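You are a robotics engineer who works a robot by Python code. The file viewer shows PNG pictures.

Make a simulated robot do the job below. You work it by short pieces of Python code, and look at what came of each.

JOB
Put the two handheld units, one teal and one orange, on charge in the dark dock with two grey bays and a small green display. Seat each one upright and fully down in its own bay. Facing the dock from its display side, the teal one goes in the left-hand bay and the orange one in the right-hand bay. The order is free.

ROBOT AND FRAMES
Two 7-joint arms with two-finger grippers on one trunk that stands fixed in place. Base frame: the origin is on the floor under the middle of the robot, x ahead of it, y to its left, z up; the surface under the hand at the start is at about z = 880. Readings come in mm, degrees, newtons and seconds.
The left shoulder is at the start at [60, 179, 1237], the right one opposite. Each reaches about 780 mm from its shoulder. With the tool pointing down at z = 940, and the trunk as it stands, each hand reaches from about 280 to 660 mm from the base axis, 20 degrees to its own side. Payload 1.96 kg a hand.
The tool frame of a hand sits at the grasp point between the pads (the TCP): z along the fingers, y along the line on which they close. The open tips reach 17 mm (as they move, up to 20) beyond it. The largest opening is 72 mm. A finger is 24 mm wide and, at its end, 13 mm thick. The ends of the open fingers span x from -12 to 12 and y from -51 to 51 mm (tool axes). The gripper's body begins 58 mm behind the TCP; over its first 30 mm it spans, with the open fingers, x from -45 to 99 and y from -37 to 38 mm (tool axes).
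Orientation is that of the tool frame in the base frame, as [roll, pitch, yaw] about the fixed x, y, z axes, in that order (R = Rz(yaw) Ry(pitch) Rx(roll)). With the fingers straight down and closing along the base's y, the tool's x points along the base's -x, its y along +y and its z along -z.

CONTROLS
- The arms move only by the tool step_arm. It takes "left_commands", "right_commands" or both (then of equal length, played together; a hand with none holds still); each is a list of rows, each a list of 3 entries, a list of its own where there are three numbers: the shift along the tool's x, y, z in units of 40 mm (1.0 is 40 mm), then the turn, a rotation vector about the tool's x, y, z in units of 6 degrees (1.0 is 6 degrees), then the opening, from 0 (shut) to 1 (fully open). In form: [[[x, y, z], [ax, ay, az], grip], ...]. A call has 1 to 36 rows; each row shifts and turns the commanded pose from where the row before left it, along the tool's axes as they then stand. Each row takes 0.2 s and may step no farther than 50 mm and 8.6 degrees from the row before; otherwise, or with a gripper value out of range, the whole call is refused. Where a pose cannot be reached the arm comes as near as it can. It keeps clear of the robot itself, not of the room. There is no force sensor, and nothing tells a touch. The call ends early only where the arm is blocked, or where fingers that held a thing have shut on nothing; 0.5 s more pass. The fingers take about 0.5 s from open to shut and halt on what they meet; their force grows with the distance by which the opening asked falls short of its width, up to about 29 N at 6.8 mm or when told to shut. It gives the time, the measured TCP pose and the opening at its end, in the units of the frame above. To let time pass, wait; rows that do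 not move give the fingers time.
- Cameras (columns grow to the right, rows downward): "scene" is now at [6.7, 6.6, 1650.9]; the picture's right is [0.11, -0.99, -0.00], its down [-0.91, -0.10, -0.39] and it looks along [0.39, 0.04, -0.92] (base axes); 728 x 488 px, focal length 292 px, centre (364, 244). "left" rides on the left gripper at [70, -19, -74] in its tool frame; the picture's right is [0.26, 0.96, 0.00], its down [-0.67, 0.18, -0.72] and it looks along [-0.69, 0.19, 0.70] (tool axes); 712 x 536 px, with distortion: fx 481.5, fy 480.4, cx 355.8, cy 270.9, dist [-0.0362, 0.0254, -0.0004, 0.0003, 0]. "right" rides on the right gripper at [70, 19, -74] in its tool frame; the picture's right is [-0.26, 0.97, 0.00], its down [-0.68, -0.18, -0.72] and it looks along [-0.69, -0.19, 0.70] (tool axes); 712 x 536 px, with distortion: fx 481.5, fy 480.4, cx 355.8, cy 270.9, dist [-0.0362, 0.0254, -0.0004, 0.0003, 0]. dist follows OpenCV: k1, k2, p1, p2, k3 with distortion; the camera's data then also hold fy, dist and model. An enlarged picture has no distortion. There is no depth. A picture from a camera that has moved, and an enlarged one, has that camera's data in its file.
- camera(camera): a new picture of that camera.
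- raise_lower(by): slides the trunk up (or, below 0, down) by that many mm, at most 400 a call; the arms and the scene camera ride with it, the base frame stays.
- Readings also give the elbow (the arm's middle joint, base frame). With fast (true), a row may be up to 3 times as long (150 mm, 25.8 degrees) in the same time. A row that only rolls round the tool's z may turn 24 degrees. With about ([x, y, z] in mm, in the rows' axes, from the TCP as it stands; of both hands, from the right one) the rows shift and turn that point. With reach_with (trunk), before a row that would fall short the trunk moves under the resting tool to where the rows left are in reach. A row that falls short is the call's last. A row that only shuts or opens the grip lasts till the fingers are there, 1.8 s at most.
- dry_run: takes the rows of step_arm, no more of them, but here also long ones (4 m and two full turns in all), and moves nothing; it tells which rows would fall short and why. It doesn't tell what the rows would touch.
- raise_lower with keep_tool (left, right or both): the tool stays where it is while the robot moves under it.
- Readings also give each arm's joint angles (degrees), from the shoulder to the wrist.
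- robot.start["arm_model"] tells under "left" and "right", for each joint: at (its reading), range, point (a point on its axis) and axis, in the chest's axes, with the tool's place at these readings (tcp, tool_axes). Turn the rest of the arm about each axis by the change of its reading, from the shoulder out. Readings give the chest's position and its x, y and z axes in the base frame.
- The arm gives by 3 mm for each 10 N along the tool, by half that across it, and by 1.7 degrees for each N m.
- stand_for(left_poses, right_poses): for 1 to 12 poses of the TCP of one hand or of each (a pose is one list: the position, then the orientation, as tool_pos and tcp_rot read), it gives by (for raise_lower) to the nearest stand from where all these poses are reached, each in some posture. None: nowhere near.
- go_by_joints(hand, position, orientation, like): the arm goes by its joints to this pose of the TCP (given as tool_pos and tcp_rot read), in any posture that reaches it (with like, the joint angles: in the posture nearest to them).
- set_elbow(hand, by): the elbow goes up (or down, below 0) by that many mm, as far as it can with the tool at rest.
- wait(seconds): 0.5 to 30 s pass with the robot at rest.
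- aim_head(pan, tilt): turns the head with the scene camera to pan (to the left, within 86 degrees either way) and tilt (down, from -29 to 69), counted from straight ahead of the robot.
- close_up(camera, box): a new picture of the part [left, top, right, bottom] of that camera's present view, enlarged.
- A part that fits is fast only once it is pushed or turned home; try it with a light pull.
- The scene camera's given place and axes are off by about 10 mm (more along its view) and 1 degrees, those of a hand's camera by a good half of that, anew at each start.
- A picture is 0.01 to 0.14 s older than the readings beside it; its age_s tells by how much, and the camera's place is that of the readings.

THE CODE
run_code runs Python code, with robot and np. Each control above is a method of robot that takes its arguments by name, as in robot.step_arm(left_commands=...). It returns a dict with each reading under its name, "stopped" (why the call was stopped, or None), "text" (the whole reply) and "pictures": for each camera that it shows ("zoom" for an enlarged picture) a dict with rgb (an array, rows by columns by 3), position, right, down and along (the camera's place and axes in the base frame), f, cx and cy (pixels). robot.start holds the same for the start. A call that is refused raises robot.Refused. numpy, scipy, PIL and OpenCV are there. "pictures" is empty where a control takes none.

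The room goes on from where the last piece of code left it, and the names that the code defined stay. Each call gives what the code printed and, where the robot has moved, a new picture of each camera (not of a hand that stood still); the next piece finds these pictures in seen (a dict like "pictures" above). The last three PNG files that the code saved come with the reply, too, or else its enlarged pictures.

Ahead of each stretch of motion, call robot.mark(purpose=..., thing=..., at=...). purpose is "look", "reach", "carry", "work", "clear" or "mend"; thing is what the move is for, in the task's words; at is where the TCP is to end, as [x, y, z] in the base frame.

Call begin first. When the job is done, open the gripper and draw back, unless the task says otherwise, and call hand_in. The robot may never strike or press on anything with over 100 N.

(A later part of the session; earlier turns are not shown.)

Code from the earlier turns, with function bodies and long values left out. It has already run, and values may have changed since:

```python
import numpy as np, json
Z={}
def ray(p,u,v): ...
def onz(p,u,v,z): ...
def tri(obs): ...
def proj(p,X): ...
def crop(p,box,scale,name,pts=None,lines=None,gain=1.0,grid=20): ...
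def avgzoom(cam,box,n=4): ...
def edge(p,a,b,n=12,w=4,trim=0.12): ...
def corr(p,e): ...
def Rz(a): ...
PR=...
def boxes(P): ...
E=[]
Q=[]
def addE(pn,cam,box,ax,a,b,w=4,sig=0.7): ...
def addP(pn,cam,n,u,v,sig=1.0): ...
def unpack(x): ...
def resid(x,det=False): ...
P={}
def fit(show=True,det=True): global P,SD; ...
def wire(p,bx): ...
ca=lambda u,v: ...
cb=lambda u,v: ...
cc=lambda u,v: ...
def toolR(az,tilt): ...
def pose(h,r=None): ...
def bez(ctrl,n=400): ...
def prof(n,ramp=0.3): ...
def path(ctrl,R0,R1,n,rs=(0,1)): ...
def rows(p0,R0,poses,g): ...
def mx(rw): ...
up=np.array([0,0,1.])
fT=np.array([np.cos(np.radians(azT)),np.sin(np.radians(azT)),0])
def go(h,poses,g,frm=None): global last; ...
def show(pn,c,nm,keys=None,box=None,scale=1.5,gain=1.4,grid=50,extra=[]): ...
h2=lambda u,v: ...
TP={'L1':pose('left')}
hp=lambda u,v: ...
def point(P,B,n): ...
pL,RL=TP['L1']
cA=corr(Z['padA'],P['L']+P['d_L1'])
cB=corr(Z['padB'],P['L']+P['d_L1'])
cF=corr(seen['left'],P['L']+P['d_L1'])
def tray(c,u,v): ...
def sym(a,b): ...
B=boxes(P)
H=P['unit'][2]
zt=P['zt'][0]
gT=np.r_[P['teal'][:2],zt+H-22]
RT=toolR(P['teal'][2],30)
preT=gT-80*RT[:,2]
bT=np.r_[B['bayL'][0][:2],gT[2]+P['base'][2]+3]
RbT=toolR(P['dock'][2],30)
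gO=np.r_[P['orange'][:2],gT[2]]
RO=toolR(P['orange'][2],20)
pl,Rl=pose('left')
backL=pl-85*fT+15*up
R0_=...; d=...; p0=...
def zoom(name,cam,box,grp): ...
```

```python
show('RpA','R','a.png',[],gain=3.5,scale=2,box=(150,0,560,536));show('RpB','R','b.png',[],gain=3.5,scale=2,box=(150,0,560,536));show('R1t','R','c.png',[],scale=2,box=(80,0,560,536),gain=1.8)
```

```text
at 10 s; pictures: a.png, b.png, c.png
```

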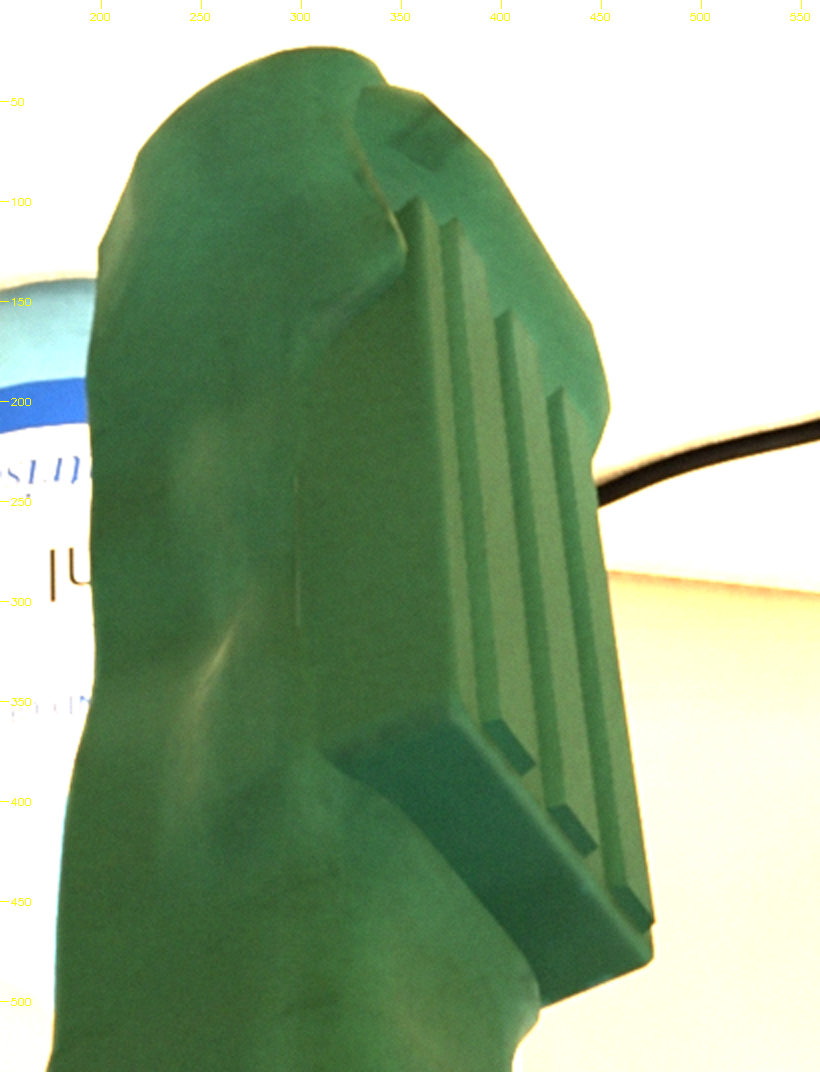

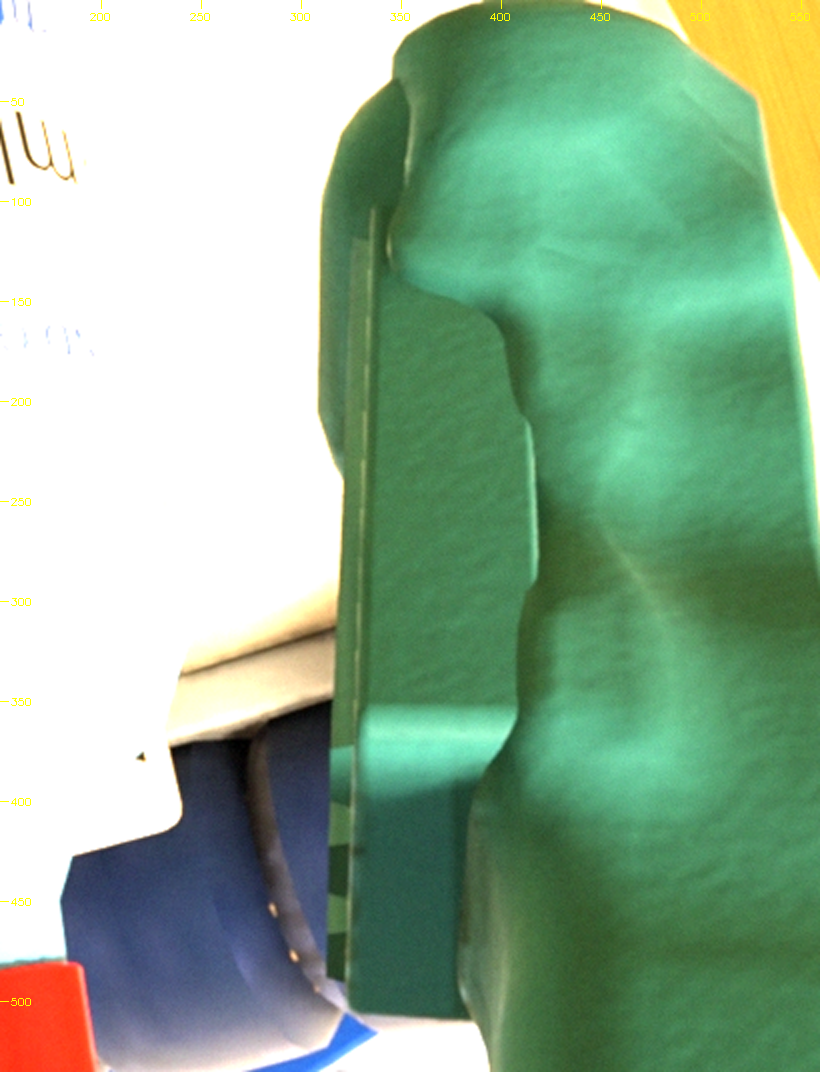

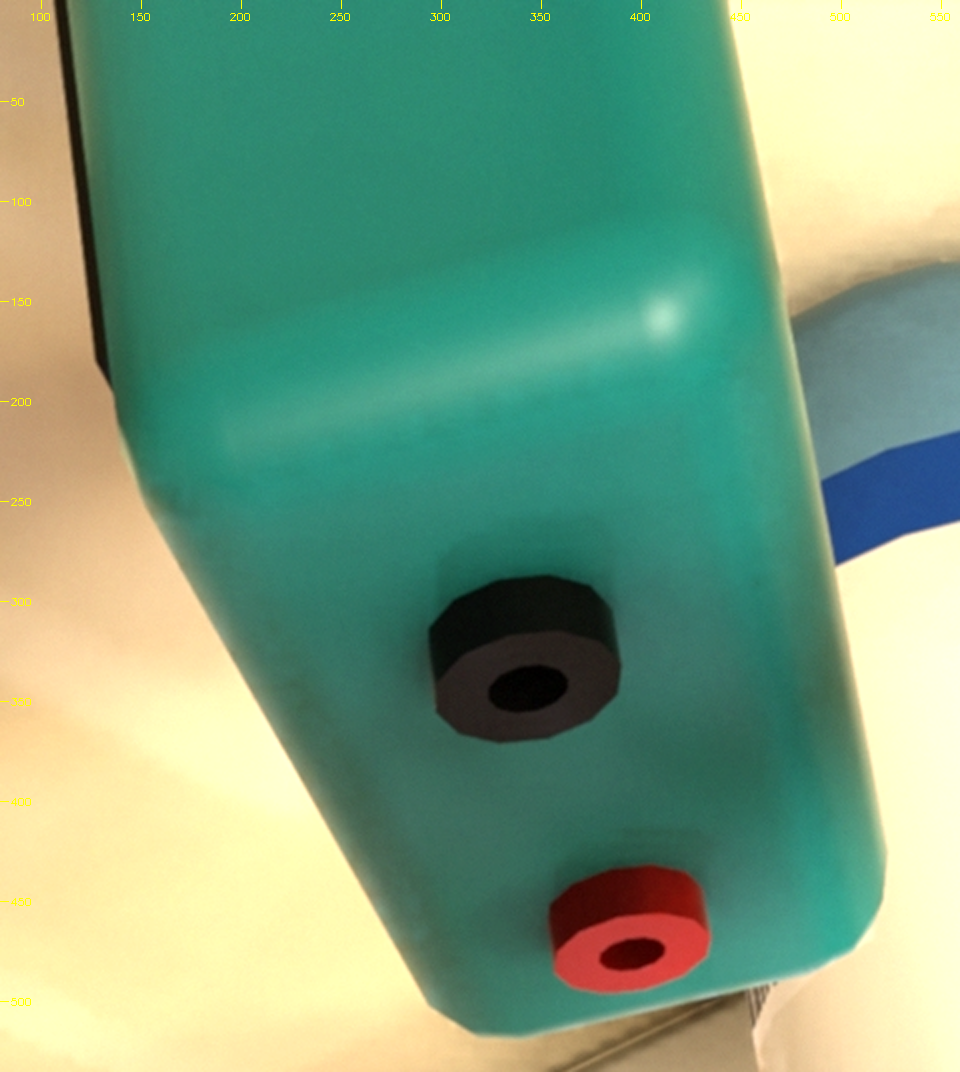

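```python
h15=lambda u,v:((u+.5)/1.5-.5,(v+.5)/1.5-.5)
ht=lambda u,v:(80+(u+.5)/2-.5,(v+.5)/2-.5)
nE,nQ=len(E),len(Q)
for pn,side,pts in (('RpA',-1,[(501,719),(537,764),(567,803),(598,846),(627,883),(655,921)]),('RpB',1,[(331,749),(330,800),(329,845),(328,893),(327,933),(326,976)])):
    for (i,s),q in zip([(1,1),(1,-1),(0,1),(0,-1),(-1,1),(-1,-1)],pts): addP(pn,'R',('rib','R1',side,i,s,0),*hp(*q),2.5)
for i,q in zip((1,0,-1),[(457,217),(512,307),(562,386)]): addP('RpA','R',('rib','R1',-1,i,1,1),*hp(*q),2.5)
addP('RpB','R',('rib','R1',1,1,1,1),*hp(353,238),2.5)
addP('R1t','R',('jack','teal',-1),*ht(528,688),1.5);addP('R1t','R',('jack','teal',1),*ht(632,953),1.5)
addE('R1t','R','teal',0,ht(150,510),ht(428,1000),sig=1.2);addE('R1t','R','teal',1,ht(525,1037),ht(815,971),sig=1.2);addE('R1t','R','teal',0,ht(800,370),ht(886,850),sig=1.2);addE('R1t','R','teal',2,ht(729,2),ht(780,270),sig=1.2)
addE('R1d','R','base',0,h15(585,2),h15(715,72),sig=1.2);addE('R1d','R','base',2,h15(735,105),h15(741,225),sig=1.2);addE('R1d','R','base',1,h15(728,248),h15(375,593),sig=1.2)
addE('R1d','R','bayL',1,h15(366,657),h15(240,772),sig=1.2);addE('R1d','R','bayL',0,h15(2,738),h15(200,779),sig=1.2)
addE('L2','L','teal',2,h2(724,2),h2(657,370));addE('L2','L','teal',2,h2(1356,2),h2(1305,280));addE('L2','L','teal',0,h2(860,516),h2(1020,554))
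addP('L2','L',('jack','teal',-1),*h2(810,504));addP('L2','L',('jack','teal',1),*h2(1064,567))
addE('L2','L','base',1,h2(45,140),h2(285,328));addE('L2','L','base',2,h2(50,20),h2(33,115))
addE('L2','L','bayR',2,h2(285,335),h2(264,450));addE('L2','L','bayR',1,h2(275,463),h2(380,533));addE('L2','L','bayR',0,h2(392,537),h2(700,569));addE('L2','L','bayL',0,h2(805,580),h2(1155,617));addE('L2','L','bayL',1,h2(725,512),h2(795,575))
fit(det=False)
x=np.concatenate([P[k] for k in PR]);D=resid(x,True)
for d in D[nE:len(E)]+D[len(E)+nQ:]:print(d)
```

```text
cost 39.8668947654249
S [-6.75  2.21 -0.9   0.18 -0.27 -0.19] +- [2.23 1.99 2.06 0.11 0.13 0.09]
L [ 2.07  2.83 10.1  -0.03 -0.33  0.02] +- [0.18 1.06 0.57 0.09 0.1  0.06]
R [-4.17  2.28  4.21 -0.15 -0.07 -0.11] +- [0.46 1.13 0.7  0.14 0.12 0.09]
zt [878.22] +- [1.22]
teal [597.91  68.17  18.32] +- [0.49 0.15 0.18]
orange [ 421.72 -188.71   80.82] +- [0.8  0.73 0.4 ]
unit [ 63.98  29.81 109.43   5.95  28.17   3.03] +- [0.28 0.23 0.51 0.49 0.17 0.18]
dock [ 643.45 -135.18   44.9   100.42] +- [0.69 0.54 0.12 0.27]
bay [80.8  46.22 35.22  0.78 73.54 39.    5.18 24.13] +- [0.4  0.49 0.34 0.55 0.35 0.38 0.6  0.54]
base [219.85 119.57  24.25   4.17  20.4 ] +- [0.74 0.82 0.48 0.91 0.3 ]
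zero [629.83 -73.92   1.16] +- [1.06 0.61 0.93]
pin [-6.79] +- [0.45]
floor [71.81 38.96  2.  ] +- [1.01 1.25 5.  ]
d_L0 [-0.43  0.4  -0.   -0.06 -0.11  0.  ] +- [0.38 0.37 0.38 0.07 0.08 0.07]
d_L1 [-0.52 -0.24 -0.14  0.07  0.03  0.04] +- [0.34 0.25 0.34 0.06 0.06 0.07]
d_R0 [-0.08 -0.02 -0.08  0.   -0.    0.  ] +- [0.39 0.38 0.39 0.07 0.08 0.08]
rib [  5.07   1.32 -16.93  11.91  29.16  37.66] +- [0.09 0.06 1.35 1.68 0.38 0.5 ]
d_R1 [ 0.03  0.05  0.09 -0.01  0.   -0.01] +- [0.39 0.38 0.39 0.07 0.08 0.08]
d_L2 [-0.03 -0.78 -0.15  0.02 -0.03 -0.04] +- [0.33 0.32 0.37 0.06 0.06 0.07]
('R1t', 'teal', 0, array([171., 285.]), array([0.08, 0.02]))
('R1t', 'teal', 1, array([360., 515.]), array([0.14, 0.14]))
('R1t', 'teal', 0, array([485., 214.]), array([0.12, 0.11]))
('R1t', 'teal', 2, array([447.,  17.]), array([-0., -0.]))
('R1d', 'base', 0, array([400.,   7.]), array([-0.02, -0.1 ]))
('R1d', 'base', 2, array([490.,  79.]), array([0.07, 0.04]))
('R1d', 'base', 1, array([456., 192.]), array([-0.11,  0.03]))
('R1d', 'bayL', 1, array([232., 446.]), array([-0.1 ,  0.01]))
('R1d', 'bayL', 0, array([ 17., 494.]), array([-0.02,  0.07]))
('L2', 'teal', 2, array([357.,  23.]), array([0.11, 0.12]))
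('L2', 'teal', 2, array([675.,  17.]), array([-0.1 ,  0.04]))
('L2', 'teal', 0, array([439., 261.]), array([0.11, 0.11]))
('L2', 'base', 1, array([37., 81.]), array([-0.14, -0.05]))
('L2', 'base', 2, array([23., 15.]), array([0.04, 0.04]))
('L2', 'bayR', 2, array([141., 174.]), array([-0.03,  0.01]))
('L2', 'bayR', 1, array([143., 236.]), array([-0.07, -0.07]))
('L2', 'bayR', 0, array([214., 270.]), array([-0.03, -0.02]))
('L2', 'bayL', 0, array([423., 293.]), array([ 0.02, -0.02]))
('L2', 'bayL', 1, array([367., 259.]), array([-0.02, -0.01]))
('RpA', ('rib', 'R1', -1, 1, 1, 0), array([-0.39, -0.24]))
('RpA', ('rib', 'R1', -1, 1, -1, 0), array([-0.94, -0.02]))
('RpA', ('rib', 'R1', -1, 0, 1, 0), array([-0.44,  0.66]))
('RpA', ('rib', 'R1', -1, 0, -1, 0), array([0.2 , 0.19]))
('RpA', ('rib', 'R1', -1, -1, 1, 0), array([0.07, 0.39]))
('RpA', ('rib', 'R1', -1, -1, -1, 0), array([1.05, 0.9 ]))
('RpB', ('rib', 'R1', 1, 1, 1, 0), array([ 0.27, -0.62]))
('RpB', ('rib', 'R1', 1, 1, -1, 0), array([ 0.19, -0.47]))
('RpB', ('rib', 'R1', 1, 0, 1, 0), array([ 0.18, -0.31]))
('RpB', ('rib', 'R1', 1, 0, -1, 0), array([ 0.15, -0.83]))
('RpB', ('rib', 'R1', 1, -1, 1, 0), array([ 0.18, -0.04]))
('RpB', ('rib', 'R1', 1, -1, -1, 0), array([0.19, 0.04]))
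('RpA', ('rib', 'R1', -1, 1, 1, 1), array([-0.4 ,  1.12]))
('RpA', ('rib', 'R1', -1, 0, 1, 1), array([-0.59, -1.46]))
('RpA', ('rib', 'R1', -1, -1, 1, 1), array([ 0.07, -1.09]))
('RpB', ('rib', 'R1', 1, 1, 1, 1), array([-1.  ,  0.43]))
('R1t', ('jack', 'teal', -1), array([1.13, 1.54]))
('R1t', ('jack', 'teal', 1), array([0.1 , 0.65]))
('L2', ('jack', 'teal', -1), array([-0.74, -0.53]))
('L2', ('jack', 'teal', 1), array([-0.36, -0.26]))
at 10 s; pictures: none, as the robot has not moved
```

```python
B=boxes(P);H=P['unit'][2];zt=P['zt'][0]
gT=np.r_[P['teal'][:2],zt+H-22];RT=toolR(P['teal'][2],30)
p0,R0_=pose('right')
robot.mark(purpose='reach',thing='teal handheld unit',at=gT.tolist())
ps=path([p0,gT],R0_,RT,7)
go('right',ps+[ps[-1]]*2,[1,1,1,.95,.9,.8,.7,0,0])
TP['G1']=pose('right')
```

```text
max step (np.float64(14.731538296170667), np.float64(0.0186239115465794)) 9
time_s: 12.2
left_tool_pos: [546.2, 190.6, 1055.5]
left_tcp_rot: [-179.9, 45.5, 108.5]
left_finger_gap: 72.1
left_joint angles: [45.6, 55.2, 39.0, 89.5, 20.1, 45.7, -106.5]
left_elbow: [242.1, 331.6, 1368.6]
right_tool_pos: [595.1, 69.0, 965.4]
right_tcp_rot: [179.9, 30.0, -161.8]
right_finger_gap: 29.7
right_joint angles: [-26.7, 61.8, -1.2, 74.9, -12.6, 13.6, 19.7]
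right_elbow: [286.5, -64.2, 1332.4]
right joints allow a turn about the tool's z of: [210.0, -230.0]
trunk travel left (down, up): [-782.0, 208.0]
chest position: [3.2, 3.3, 1237.3]
chest axes: [[1.0, 0.0, -0.0026], [0.0, 1.0, -0.0013], [0.0026, 0.0013, 1.0]]
head pan, tilt: [6.5, 66.9]
stopped None err [-2.81  0.83 -0.24] [ 0.08  0.03 -0.07]
at 12 s; pictures: scene, right
```

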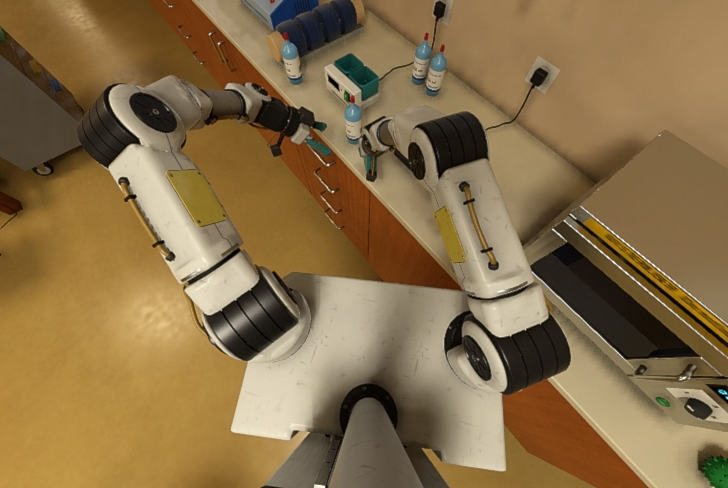

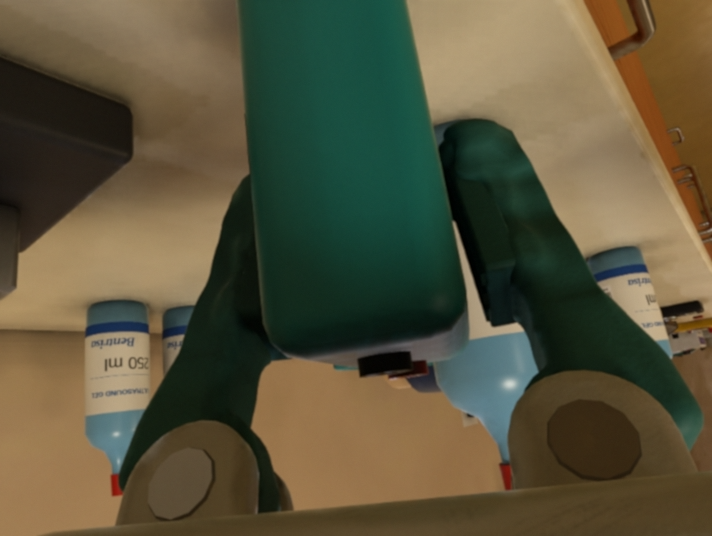

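```python
zoom('L3','left',[140,0,460,240],'L2');zoom('R2','right',[100,0,620,400],'R1')
print(Z['L3']['position'],Z['L2']['position'])
for k in ('position','right','down','along'):Z['L3'][k]=Z['L2'][k]
show('L3','L','a.png',['teal','bayL','bayR']);show('R2','R','b.png',['teal','base'])
```

```text
[ 495.1  282.  1059.4] [ 495.   281.9 1059.4]
at 12 s; pictures: a.png, b.png
```

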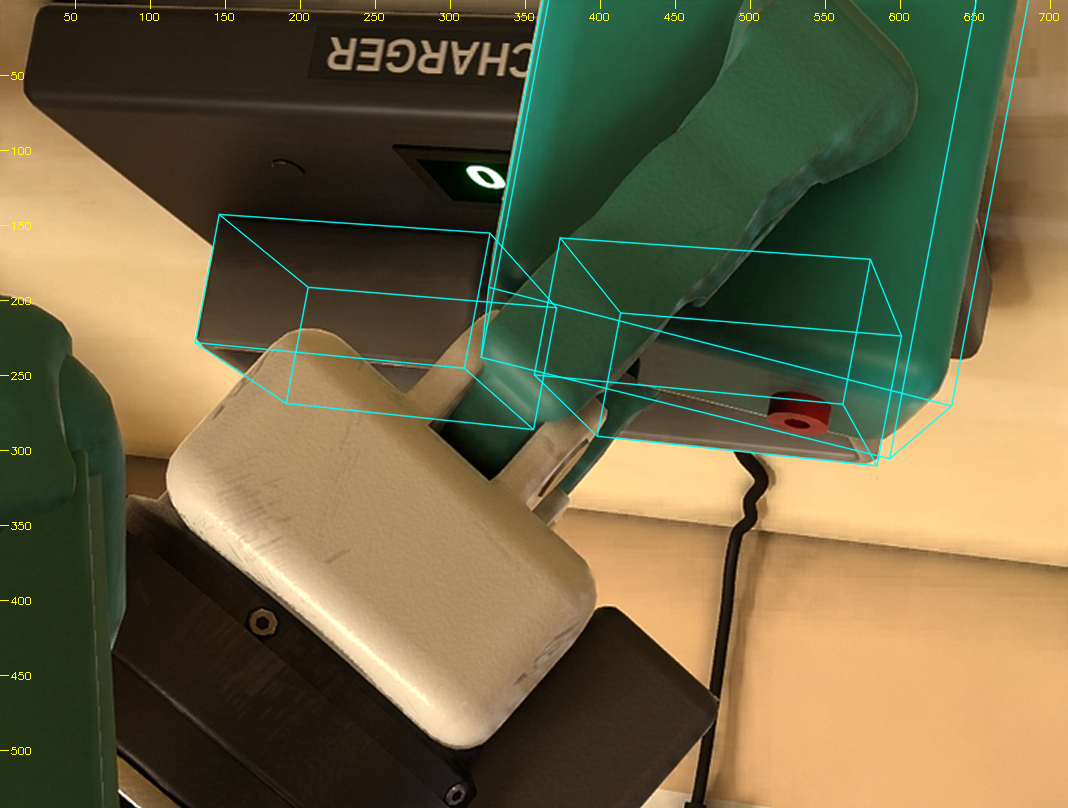

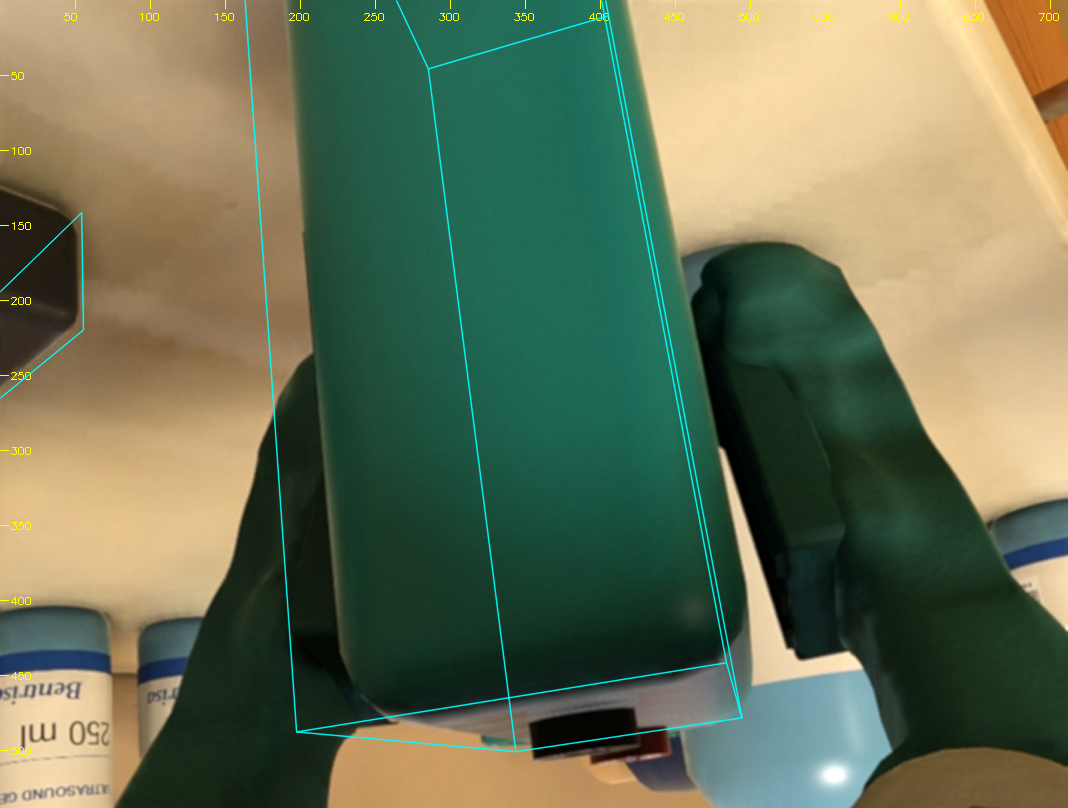

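```python
B=boxes(P);ud=B['bayL'][1][:,0];rim=zt+P['base'][2]+P['bay'][2]
RbT=toolR(P['dock'][2],30)
hovT=np.r_[B['bayL'][0][:2],gT[2]+rim-zt+10]-1.5*ud
p0,R0_=pose('right');p0=(p0+gT)/2
ps=path([p0,p0+115*up,hovT+42*up,hovT],RT,RbT,15,rs=(0.08,0.9))
def clear(ps,g,Rg,key,obst):
    c,R,h,r=B[key];pts=np.array([c+R@(h*np.array([a,b,-1])) for a in np.linspace(-1,1,5) for b in (-1,1)]);loc=(pts-g)@Rg
    for p,Rr in ps:
        w=loc@Rr.T+p
        print(p,[round(float(np.linalg.norm(np.maximum(np.abs((w-B[o][0])@B[o][1])-B[o][2],0),axis=1).min()),1) for o in obst])
clear(ps,gT,RT,'teal',['base','bayL','bayR'])
d=robot.dry_run(right_commands=rows(p0,RT,ps,0))['text'];print(d)
if 'every row' in d:
    robot.mark(purpose='carry',thing='teal handheld unit to the left-hand bay',at=(hovT-42*up).tolist())
    go('right',ps,0,frm=(p0,RT))
    TP['H1']=pose('right')
    zoom('L4','left',[240,40,470,270],'L2')
    print(Z['L4']['position'],Z['L2']['position'])
    c,R,h,r=B['teal'];ex=(np.r_[B['bayL'][0][:2],rim+10+H/2],B['bayL'][1],h,r)
    show('L4','L','a.png',['bayL','bayR'],extra=[ex],scale=2)
    zoom('S4','scene',[372,100,493,181],'S4')
    show('S4','S','b.png',['bayL','bayR'],extra=[ex],scale=1.5)
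```

```text
[596.53  68.52 969.22] [73.2, 135.0, 178.3]
[596.95  67.65 979.82] [72.2, 132.8, 176.4]
[598.64  64.14 995.63] [69.2, 129.3, 171.5]
[ 602.52   56.07 1013.46] [65.8, 121.7, 161.3]
[ 608.57   43.49 1029.47] [63.0, 109.3, 146.3]
[ 616.03   27.98 1041.95] [61.8, 95.1, 129.3]
[ 624.35   10.67 1051.08] [63.2, 80.3, 111.5]
[ 633.17   -7.68 1057.28] [67.4, 65.3, 93.9]
[ 642.27  -26.58 1060.85] [71.0, 51.8, 77.2]
[ 651.48  -45.74 1061.9 ] [72.0, 41.0, 62.7]
[ 660.67  -64.85 1060.23] [70.3, 35.1, 52.4]
[ 669.07  -82.32 1055.41] [65.5, 30.3, 44.9]
[ 675.2   -95.08 1047.48] [57.6, 22.4, 36.3]
[ 677.74 -100.35 1038.77] [48.9, 13.7, 30.0]
[ 677.95 -100.8  1035.11] [45.2, 10.0, 28.4]
every row is in reach
max step (np.float64(21.281052079639817), np.float64(2.756169032887042)) 15
time_s: 16.4
left_tool_pos: [545.2, 190.0, 1056.3]
left_tcp_rot: [-180.0, 45.3, 108.5]
left_finger_gap: 72.1
left_joint angles: [45.7, 55.2, 39.0, 89.6, 20.1, 45.7, -106.6]
left_elbow: [242.1, 331.6, 1368.6]
right_tool_pos: [678.4, -102.4, 1035.2]
right_tcp_rot: [179.9, 30.1, -135.1]
right_finger_gap: 29.7
right_joint angles: [15.1, 68.9, 34.2, 55.0, -12.9, 40.2, -43.7]
right_elbow: [315.8, -226.6, 1305.1]
right joints allow a turn about the tool's z of: [240.0, -140.0]
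trunk travel left (down, up): [-782.0, 208.0]
chest position: [3.3, -0.2, 1235.6]
chest axes: [[1.0, 0.0, -0.003], [0.0, 1.0, -0.0005], [0.003, 0.0005, 1.0]]
head pan, tilt: [6.5, 66.9]
stopped None err [ 0.45 -1.6   0.09] [ 0.13 -0.01  0.05]
[ 495.1  281.4 1059.5] [ 495.   281.9 1059.4]
at 16 s; pictures: scene, right, a.png, b.png
```

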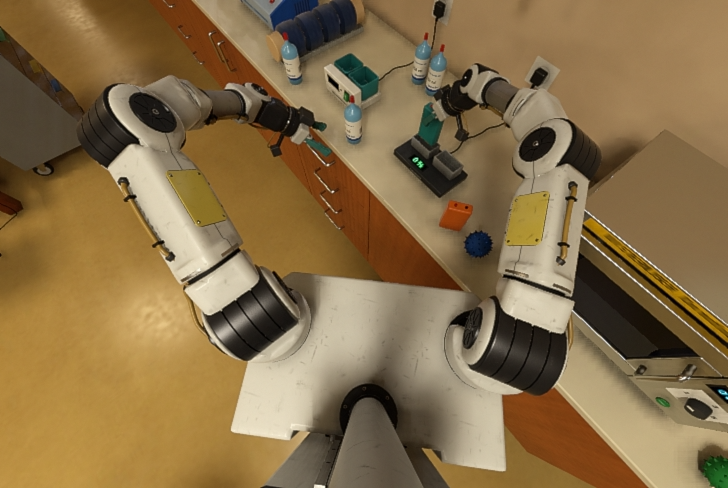

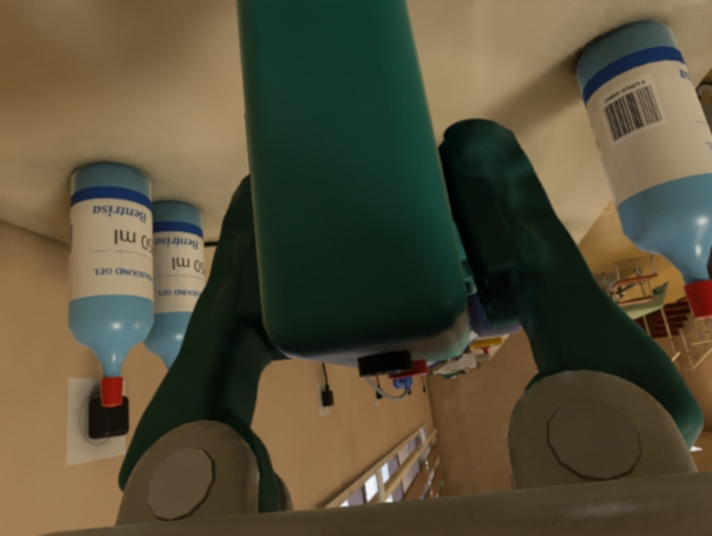

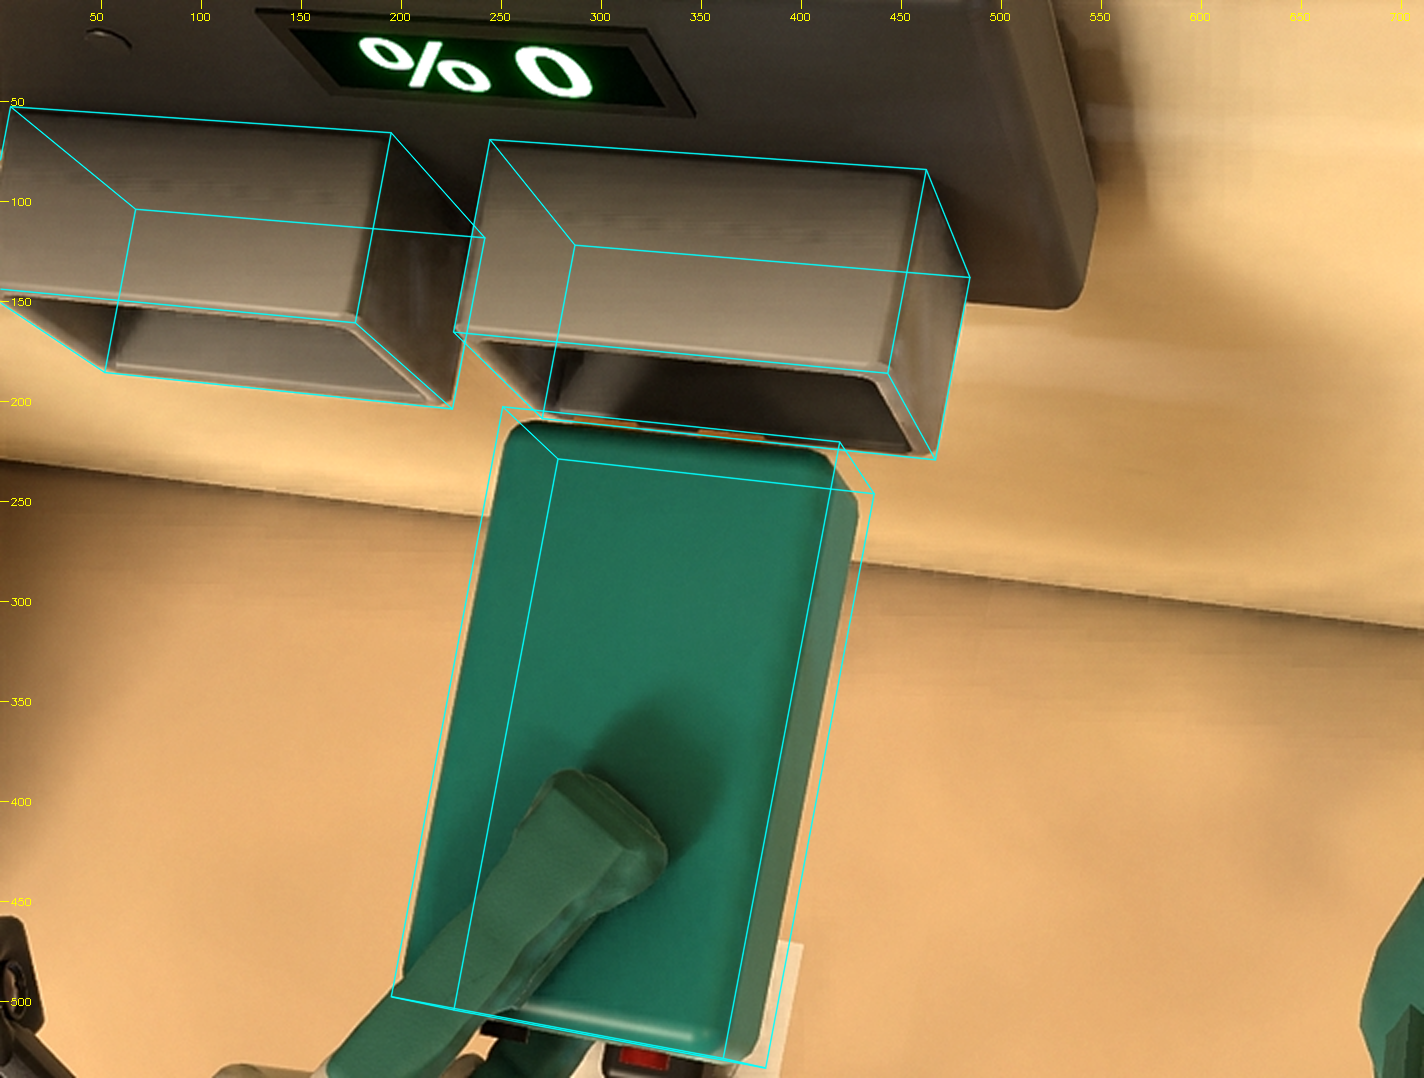

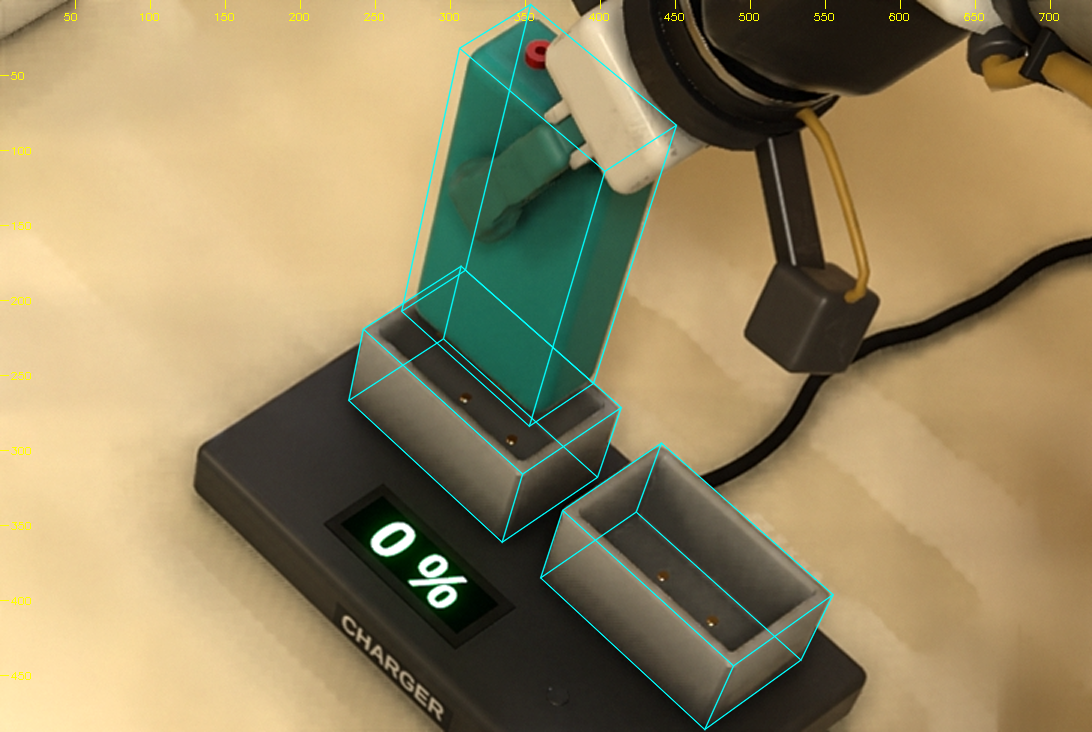

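```python
zoom('L4z','left',[300,90,420,180],'L2')
show('L4z','L','a.png',[],scale=2,gain=1.6)
show('S4','S','b.png',[],scale=4,box=(220,120,450,370),gain=1.6,grid=20)
show('L4','L','c.png',[],scale=2,box=(150,100,560,536),gain=1.3)
```

```text
at 16 s; pictures: a.png, b.png, c.png
```

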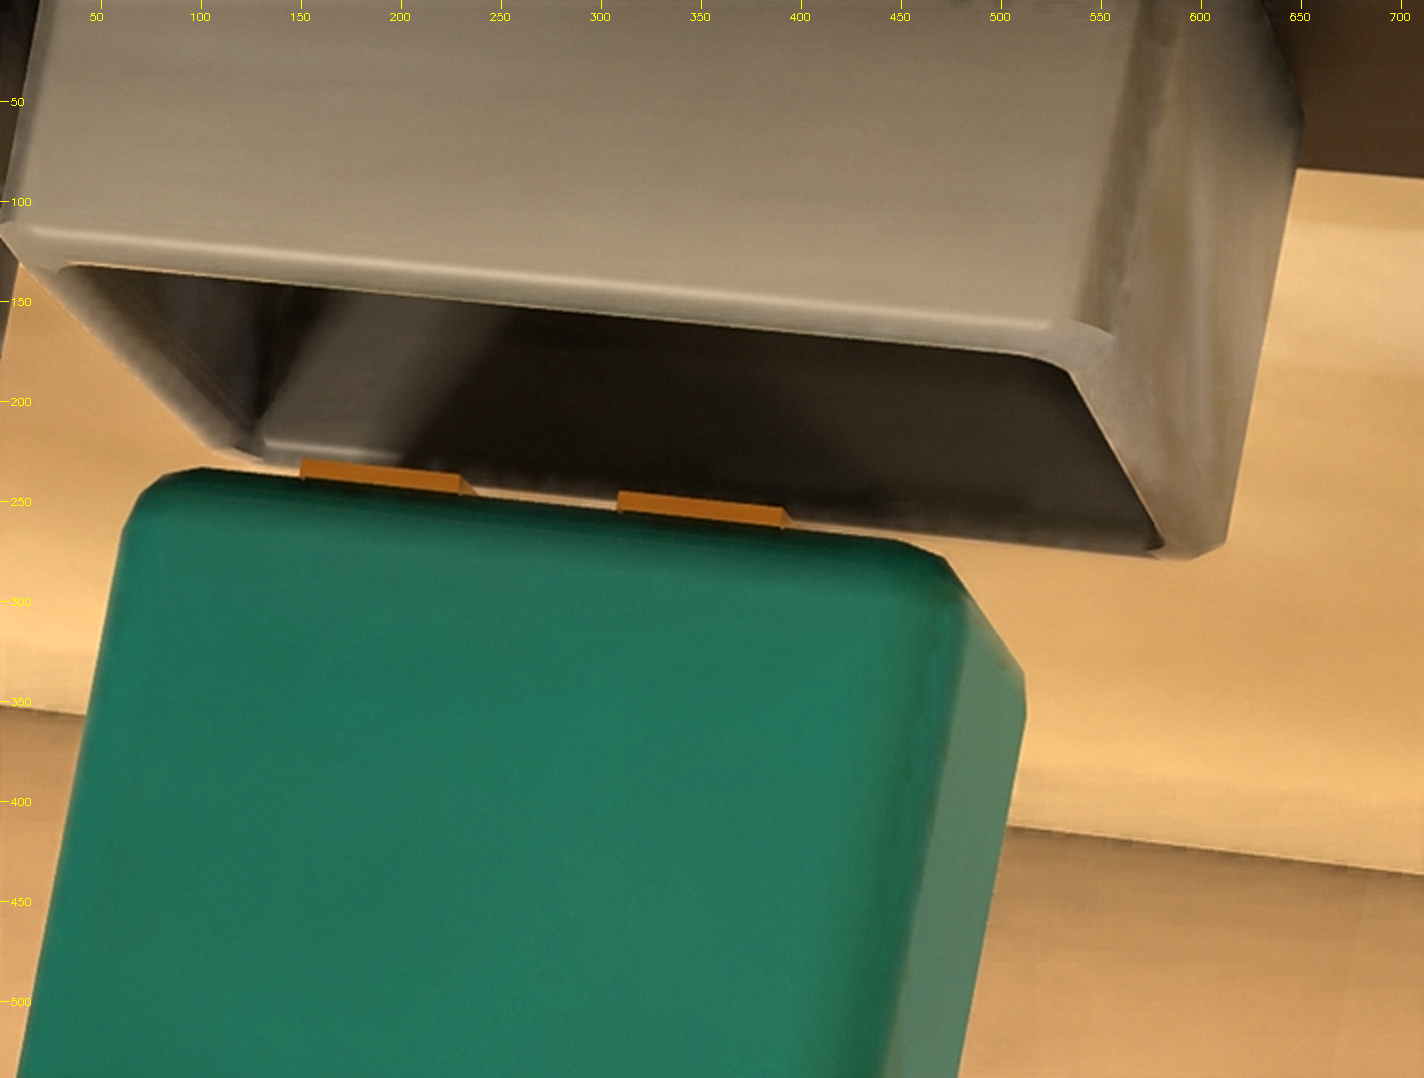

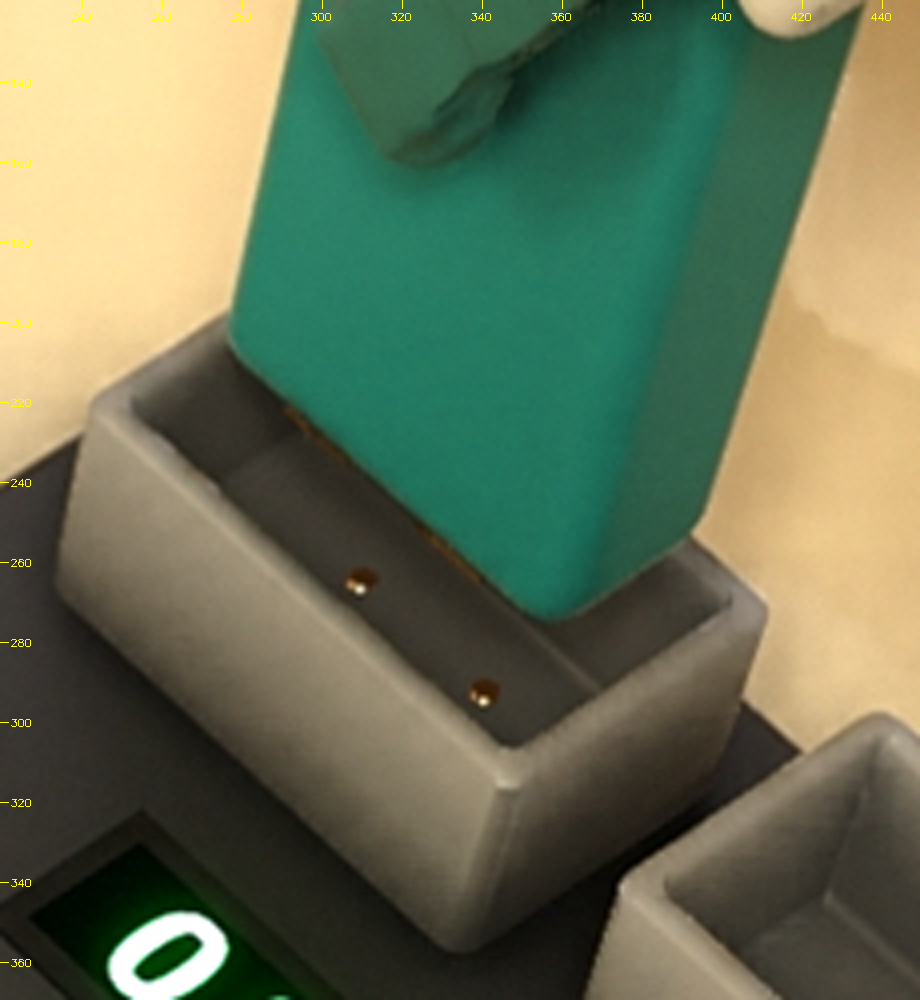

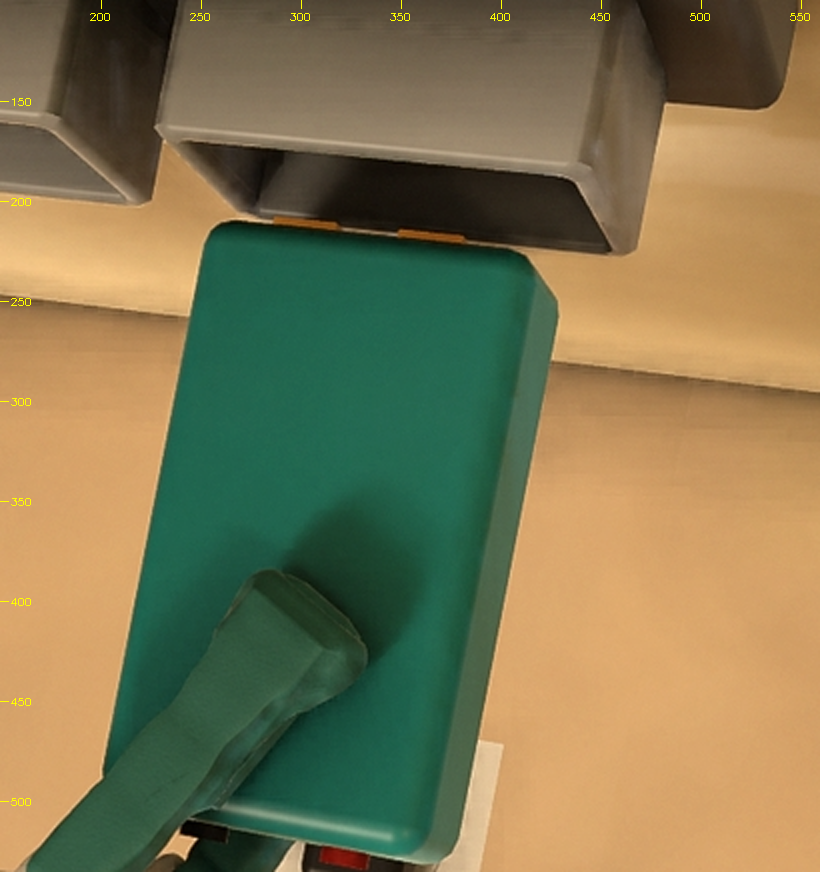

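```python
p0,R0_=pose('right')
bT=hovT.copy();bT[2]=991.0
robot.mark(purpose='carry',thing='teal handheld unit into the left-hand bay',at=bT.tolist())
go('right',path([p0,hovT-8*up,hovT-20*up,bT],RbT,RbT,7),0,frm=(p0,RbT))
zoom('L5','left',[240,20,470,250],'L2');zoom('S5','scene',[372,100,493,181],'S5')
ex=(np.r_[B['bayL'][0][:2],zt+P['base'][2]+4+H/2],B['bayL'][1],B['teal'][2],5)
show('L5','L','a.png',['bayL'],extra=[ex],scale=2);show('S5','S','b.png',['bayL'],extra=[ex],scale=1.5)
```

```text
max step (np.float64(8.00461644720588), np.float64(0.0)) 7
time_s: 18.1
left_tool_pos: [544.9, 190.3, 1057.1]
left_tcp_rot: [179.9, 45.3, 108.4]
left_finger_gap: 72.1
left_joint angles: [45.7, 55.3, 38.9, 89.5, 20.1, 45.7, -106.6]
left_elbow: [242.1, 331.6, 1368.6]
right_tool_pos: [678.2, -100.5, 994.9]
right_tcp_rot: [-180.0, 30.2, -135.0]
right_finger_gap: 29.7
right_joint angles: [14.1, 74.3, 33.5, 52.4, -13.2, 37.3, -45.3]
right_elbow: [321.9, -223.9, 1282.1]
right joints allow a turn about the tool's z of: [240.0, -140.0]
trunk travel left (down, up): [-782.0, 208.0]
chest position: [3.3, 0.9, 1236.6]
chest axes: [[1.0, 0.0, -0.0018], [0.0, 1.0, -0.0007], [0.0018, 0.0007, 1.0]]
head pan, tilt: [6.5, 66.9]
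stopped None err [0.25 0.3  3.9 ] [ 0.14 -0.14  0.1 ]
at 18 s; pictures: scene, right, a.png, b.png
```

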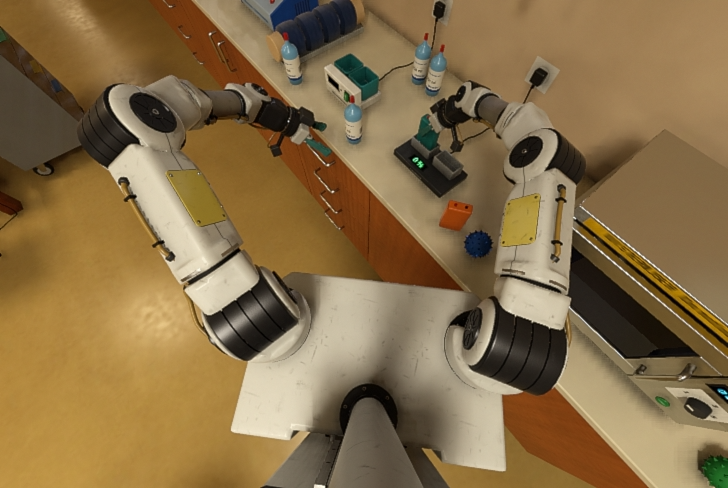

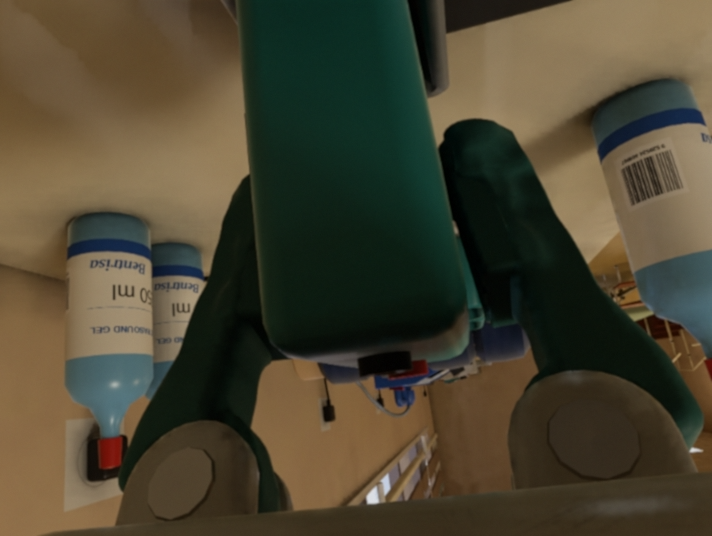

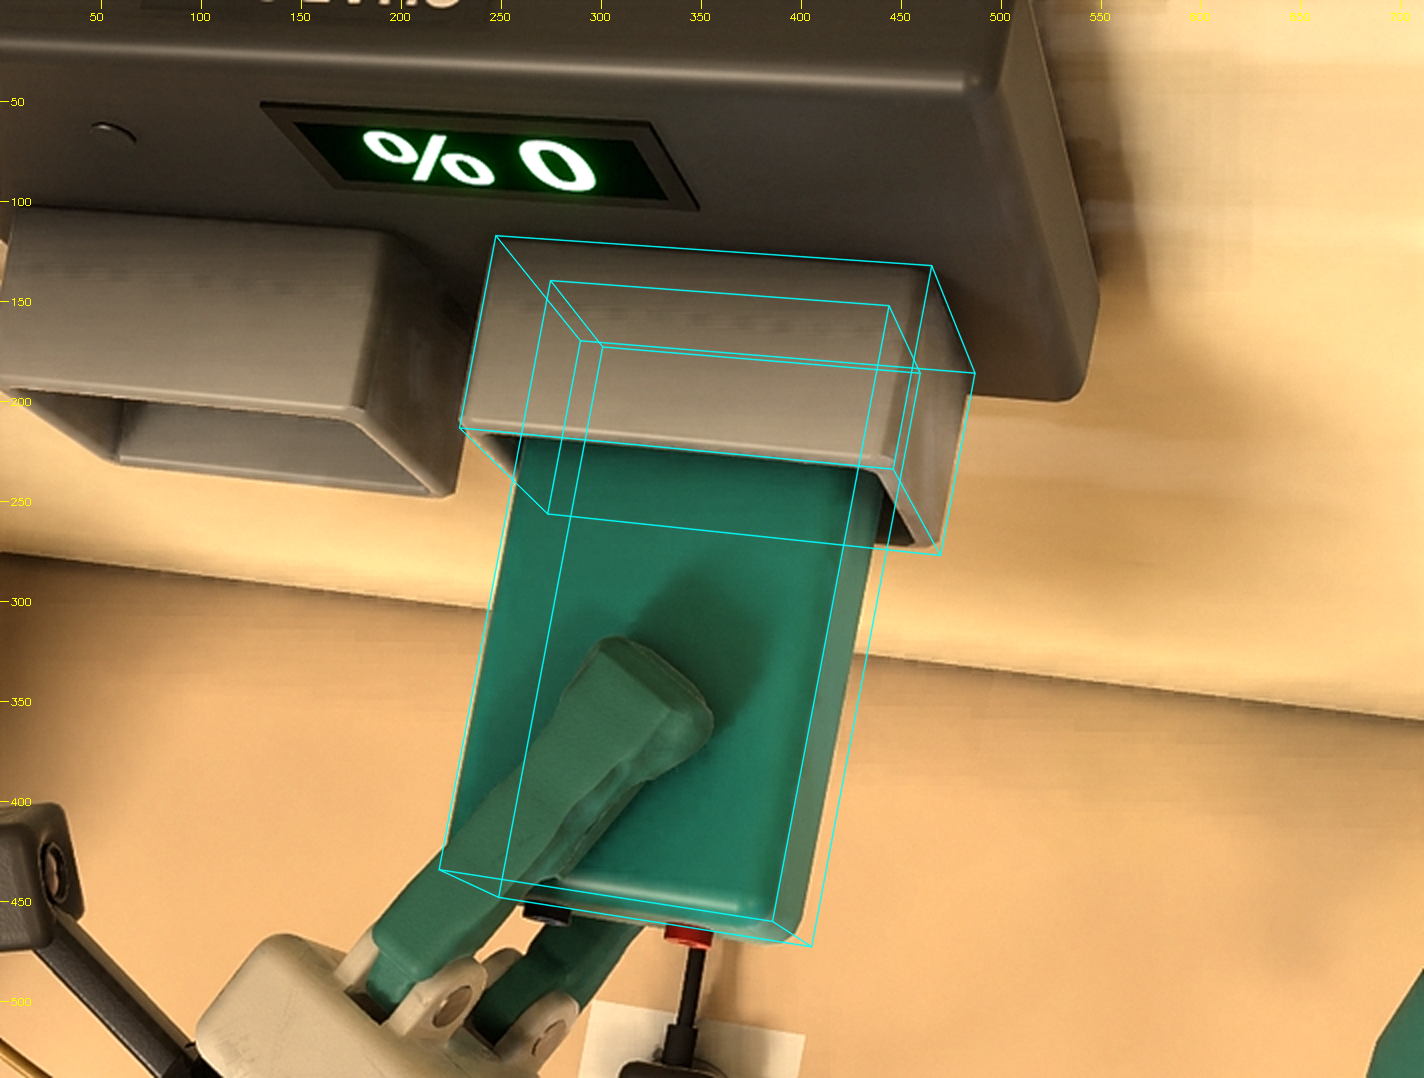

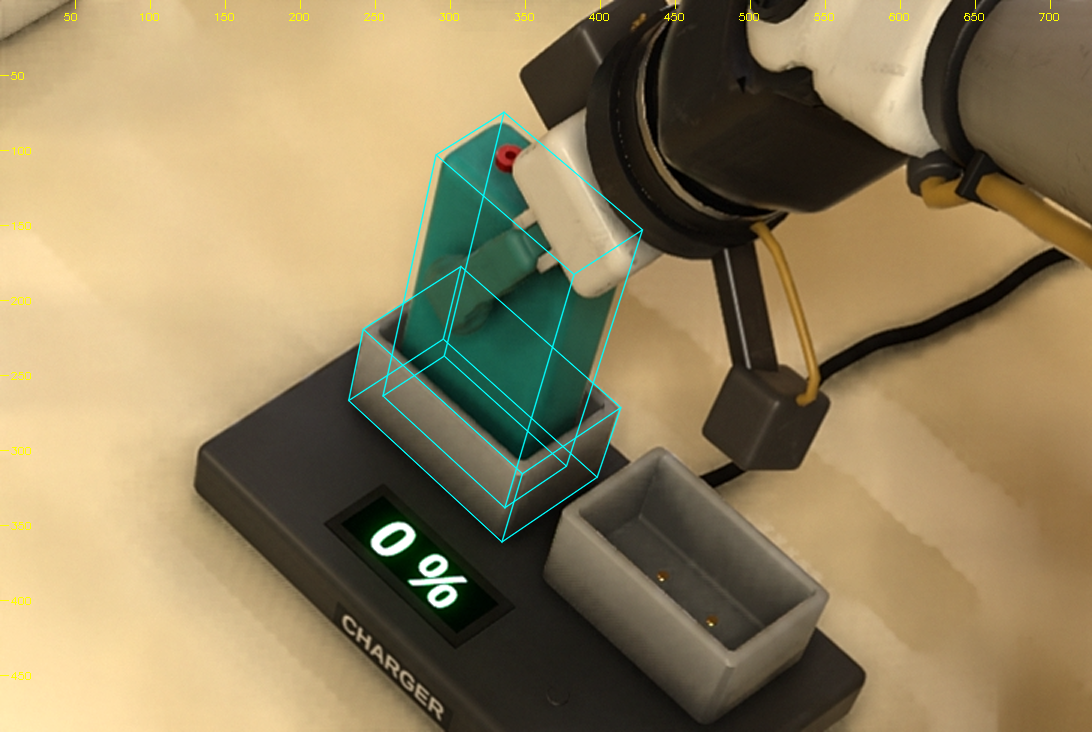

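```python
p0,R0_=pose('right');seatT=p0.copy()
outT=p0-45*RbT[:,2]+35*up
robot.mark(purpose='clear',thing='teal handheld unit',at=outT.tolist())
ps=[(p0,RbT)]+path([p0,outT],RbT,RbT,5)
go('right',ps,[0.8]*6,frm=(p0,RbT))
zoom('L6','left',[160,0,470,230],'L2');zoom('S6','scene',[372,110,493,191],'S6')
```

```text
max step (np.float64(19.329349481295612), np.float64(0.0)) 6
time_s: 20.2
left_tool_pos: [546.4, 191.6, 1056.6]
left_tcp_rot: [180.0, 45.4, 108.6]
left_finger_gap: 72.1
left_joint angles: [45.7, 55.2, 39.0, 89.5, 20.1, 45.7, -106.6]
left_elbow: [242.1, 331.6, 1368.6]
right_tool_pos: [659.2, -114.3, 1064.4]
right_tcp_rot: [-180.0, 30.0, -135.0]
right_finger_gap: 58.0
right_joint angles: [19.6, 61.4, 35.2, 64.4, -11.5, 39.1, -43.8]
right_elbow: [303.3, -245.6, 1342.8]
right joints allow a turn about the tool's z of: [250.0, -150.0]
trunk travel left (down, up): [-782.0, 208.0]
chest position: [3.9, 0.1, 1236.9]
chest axes: [[1.0, 0.0, -0.0027], [0.0, 1.0, -0.0005], [0.0027, 0.0005, 1.0]]
head pan, tilt: [6.5, 66.9]
stopped None err [-3.06  2.08 -4.47] [-0.  -0.   0.1]
at 20 s; pictures: scene, right, 058_zoom.png, 059_zoom.png
```

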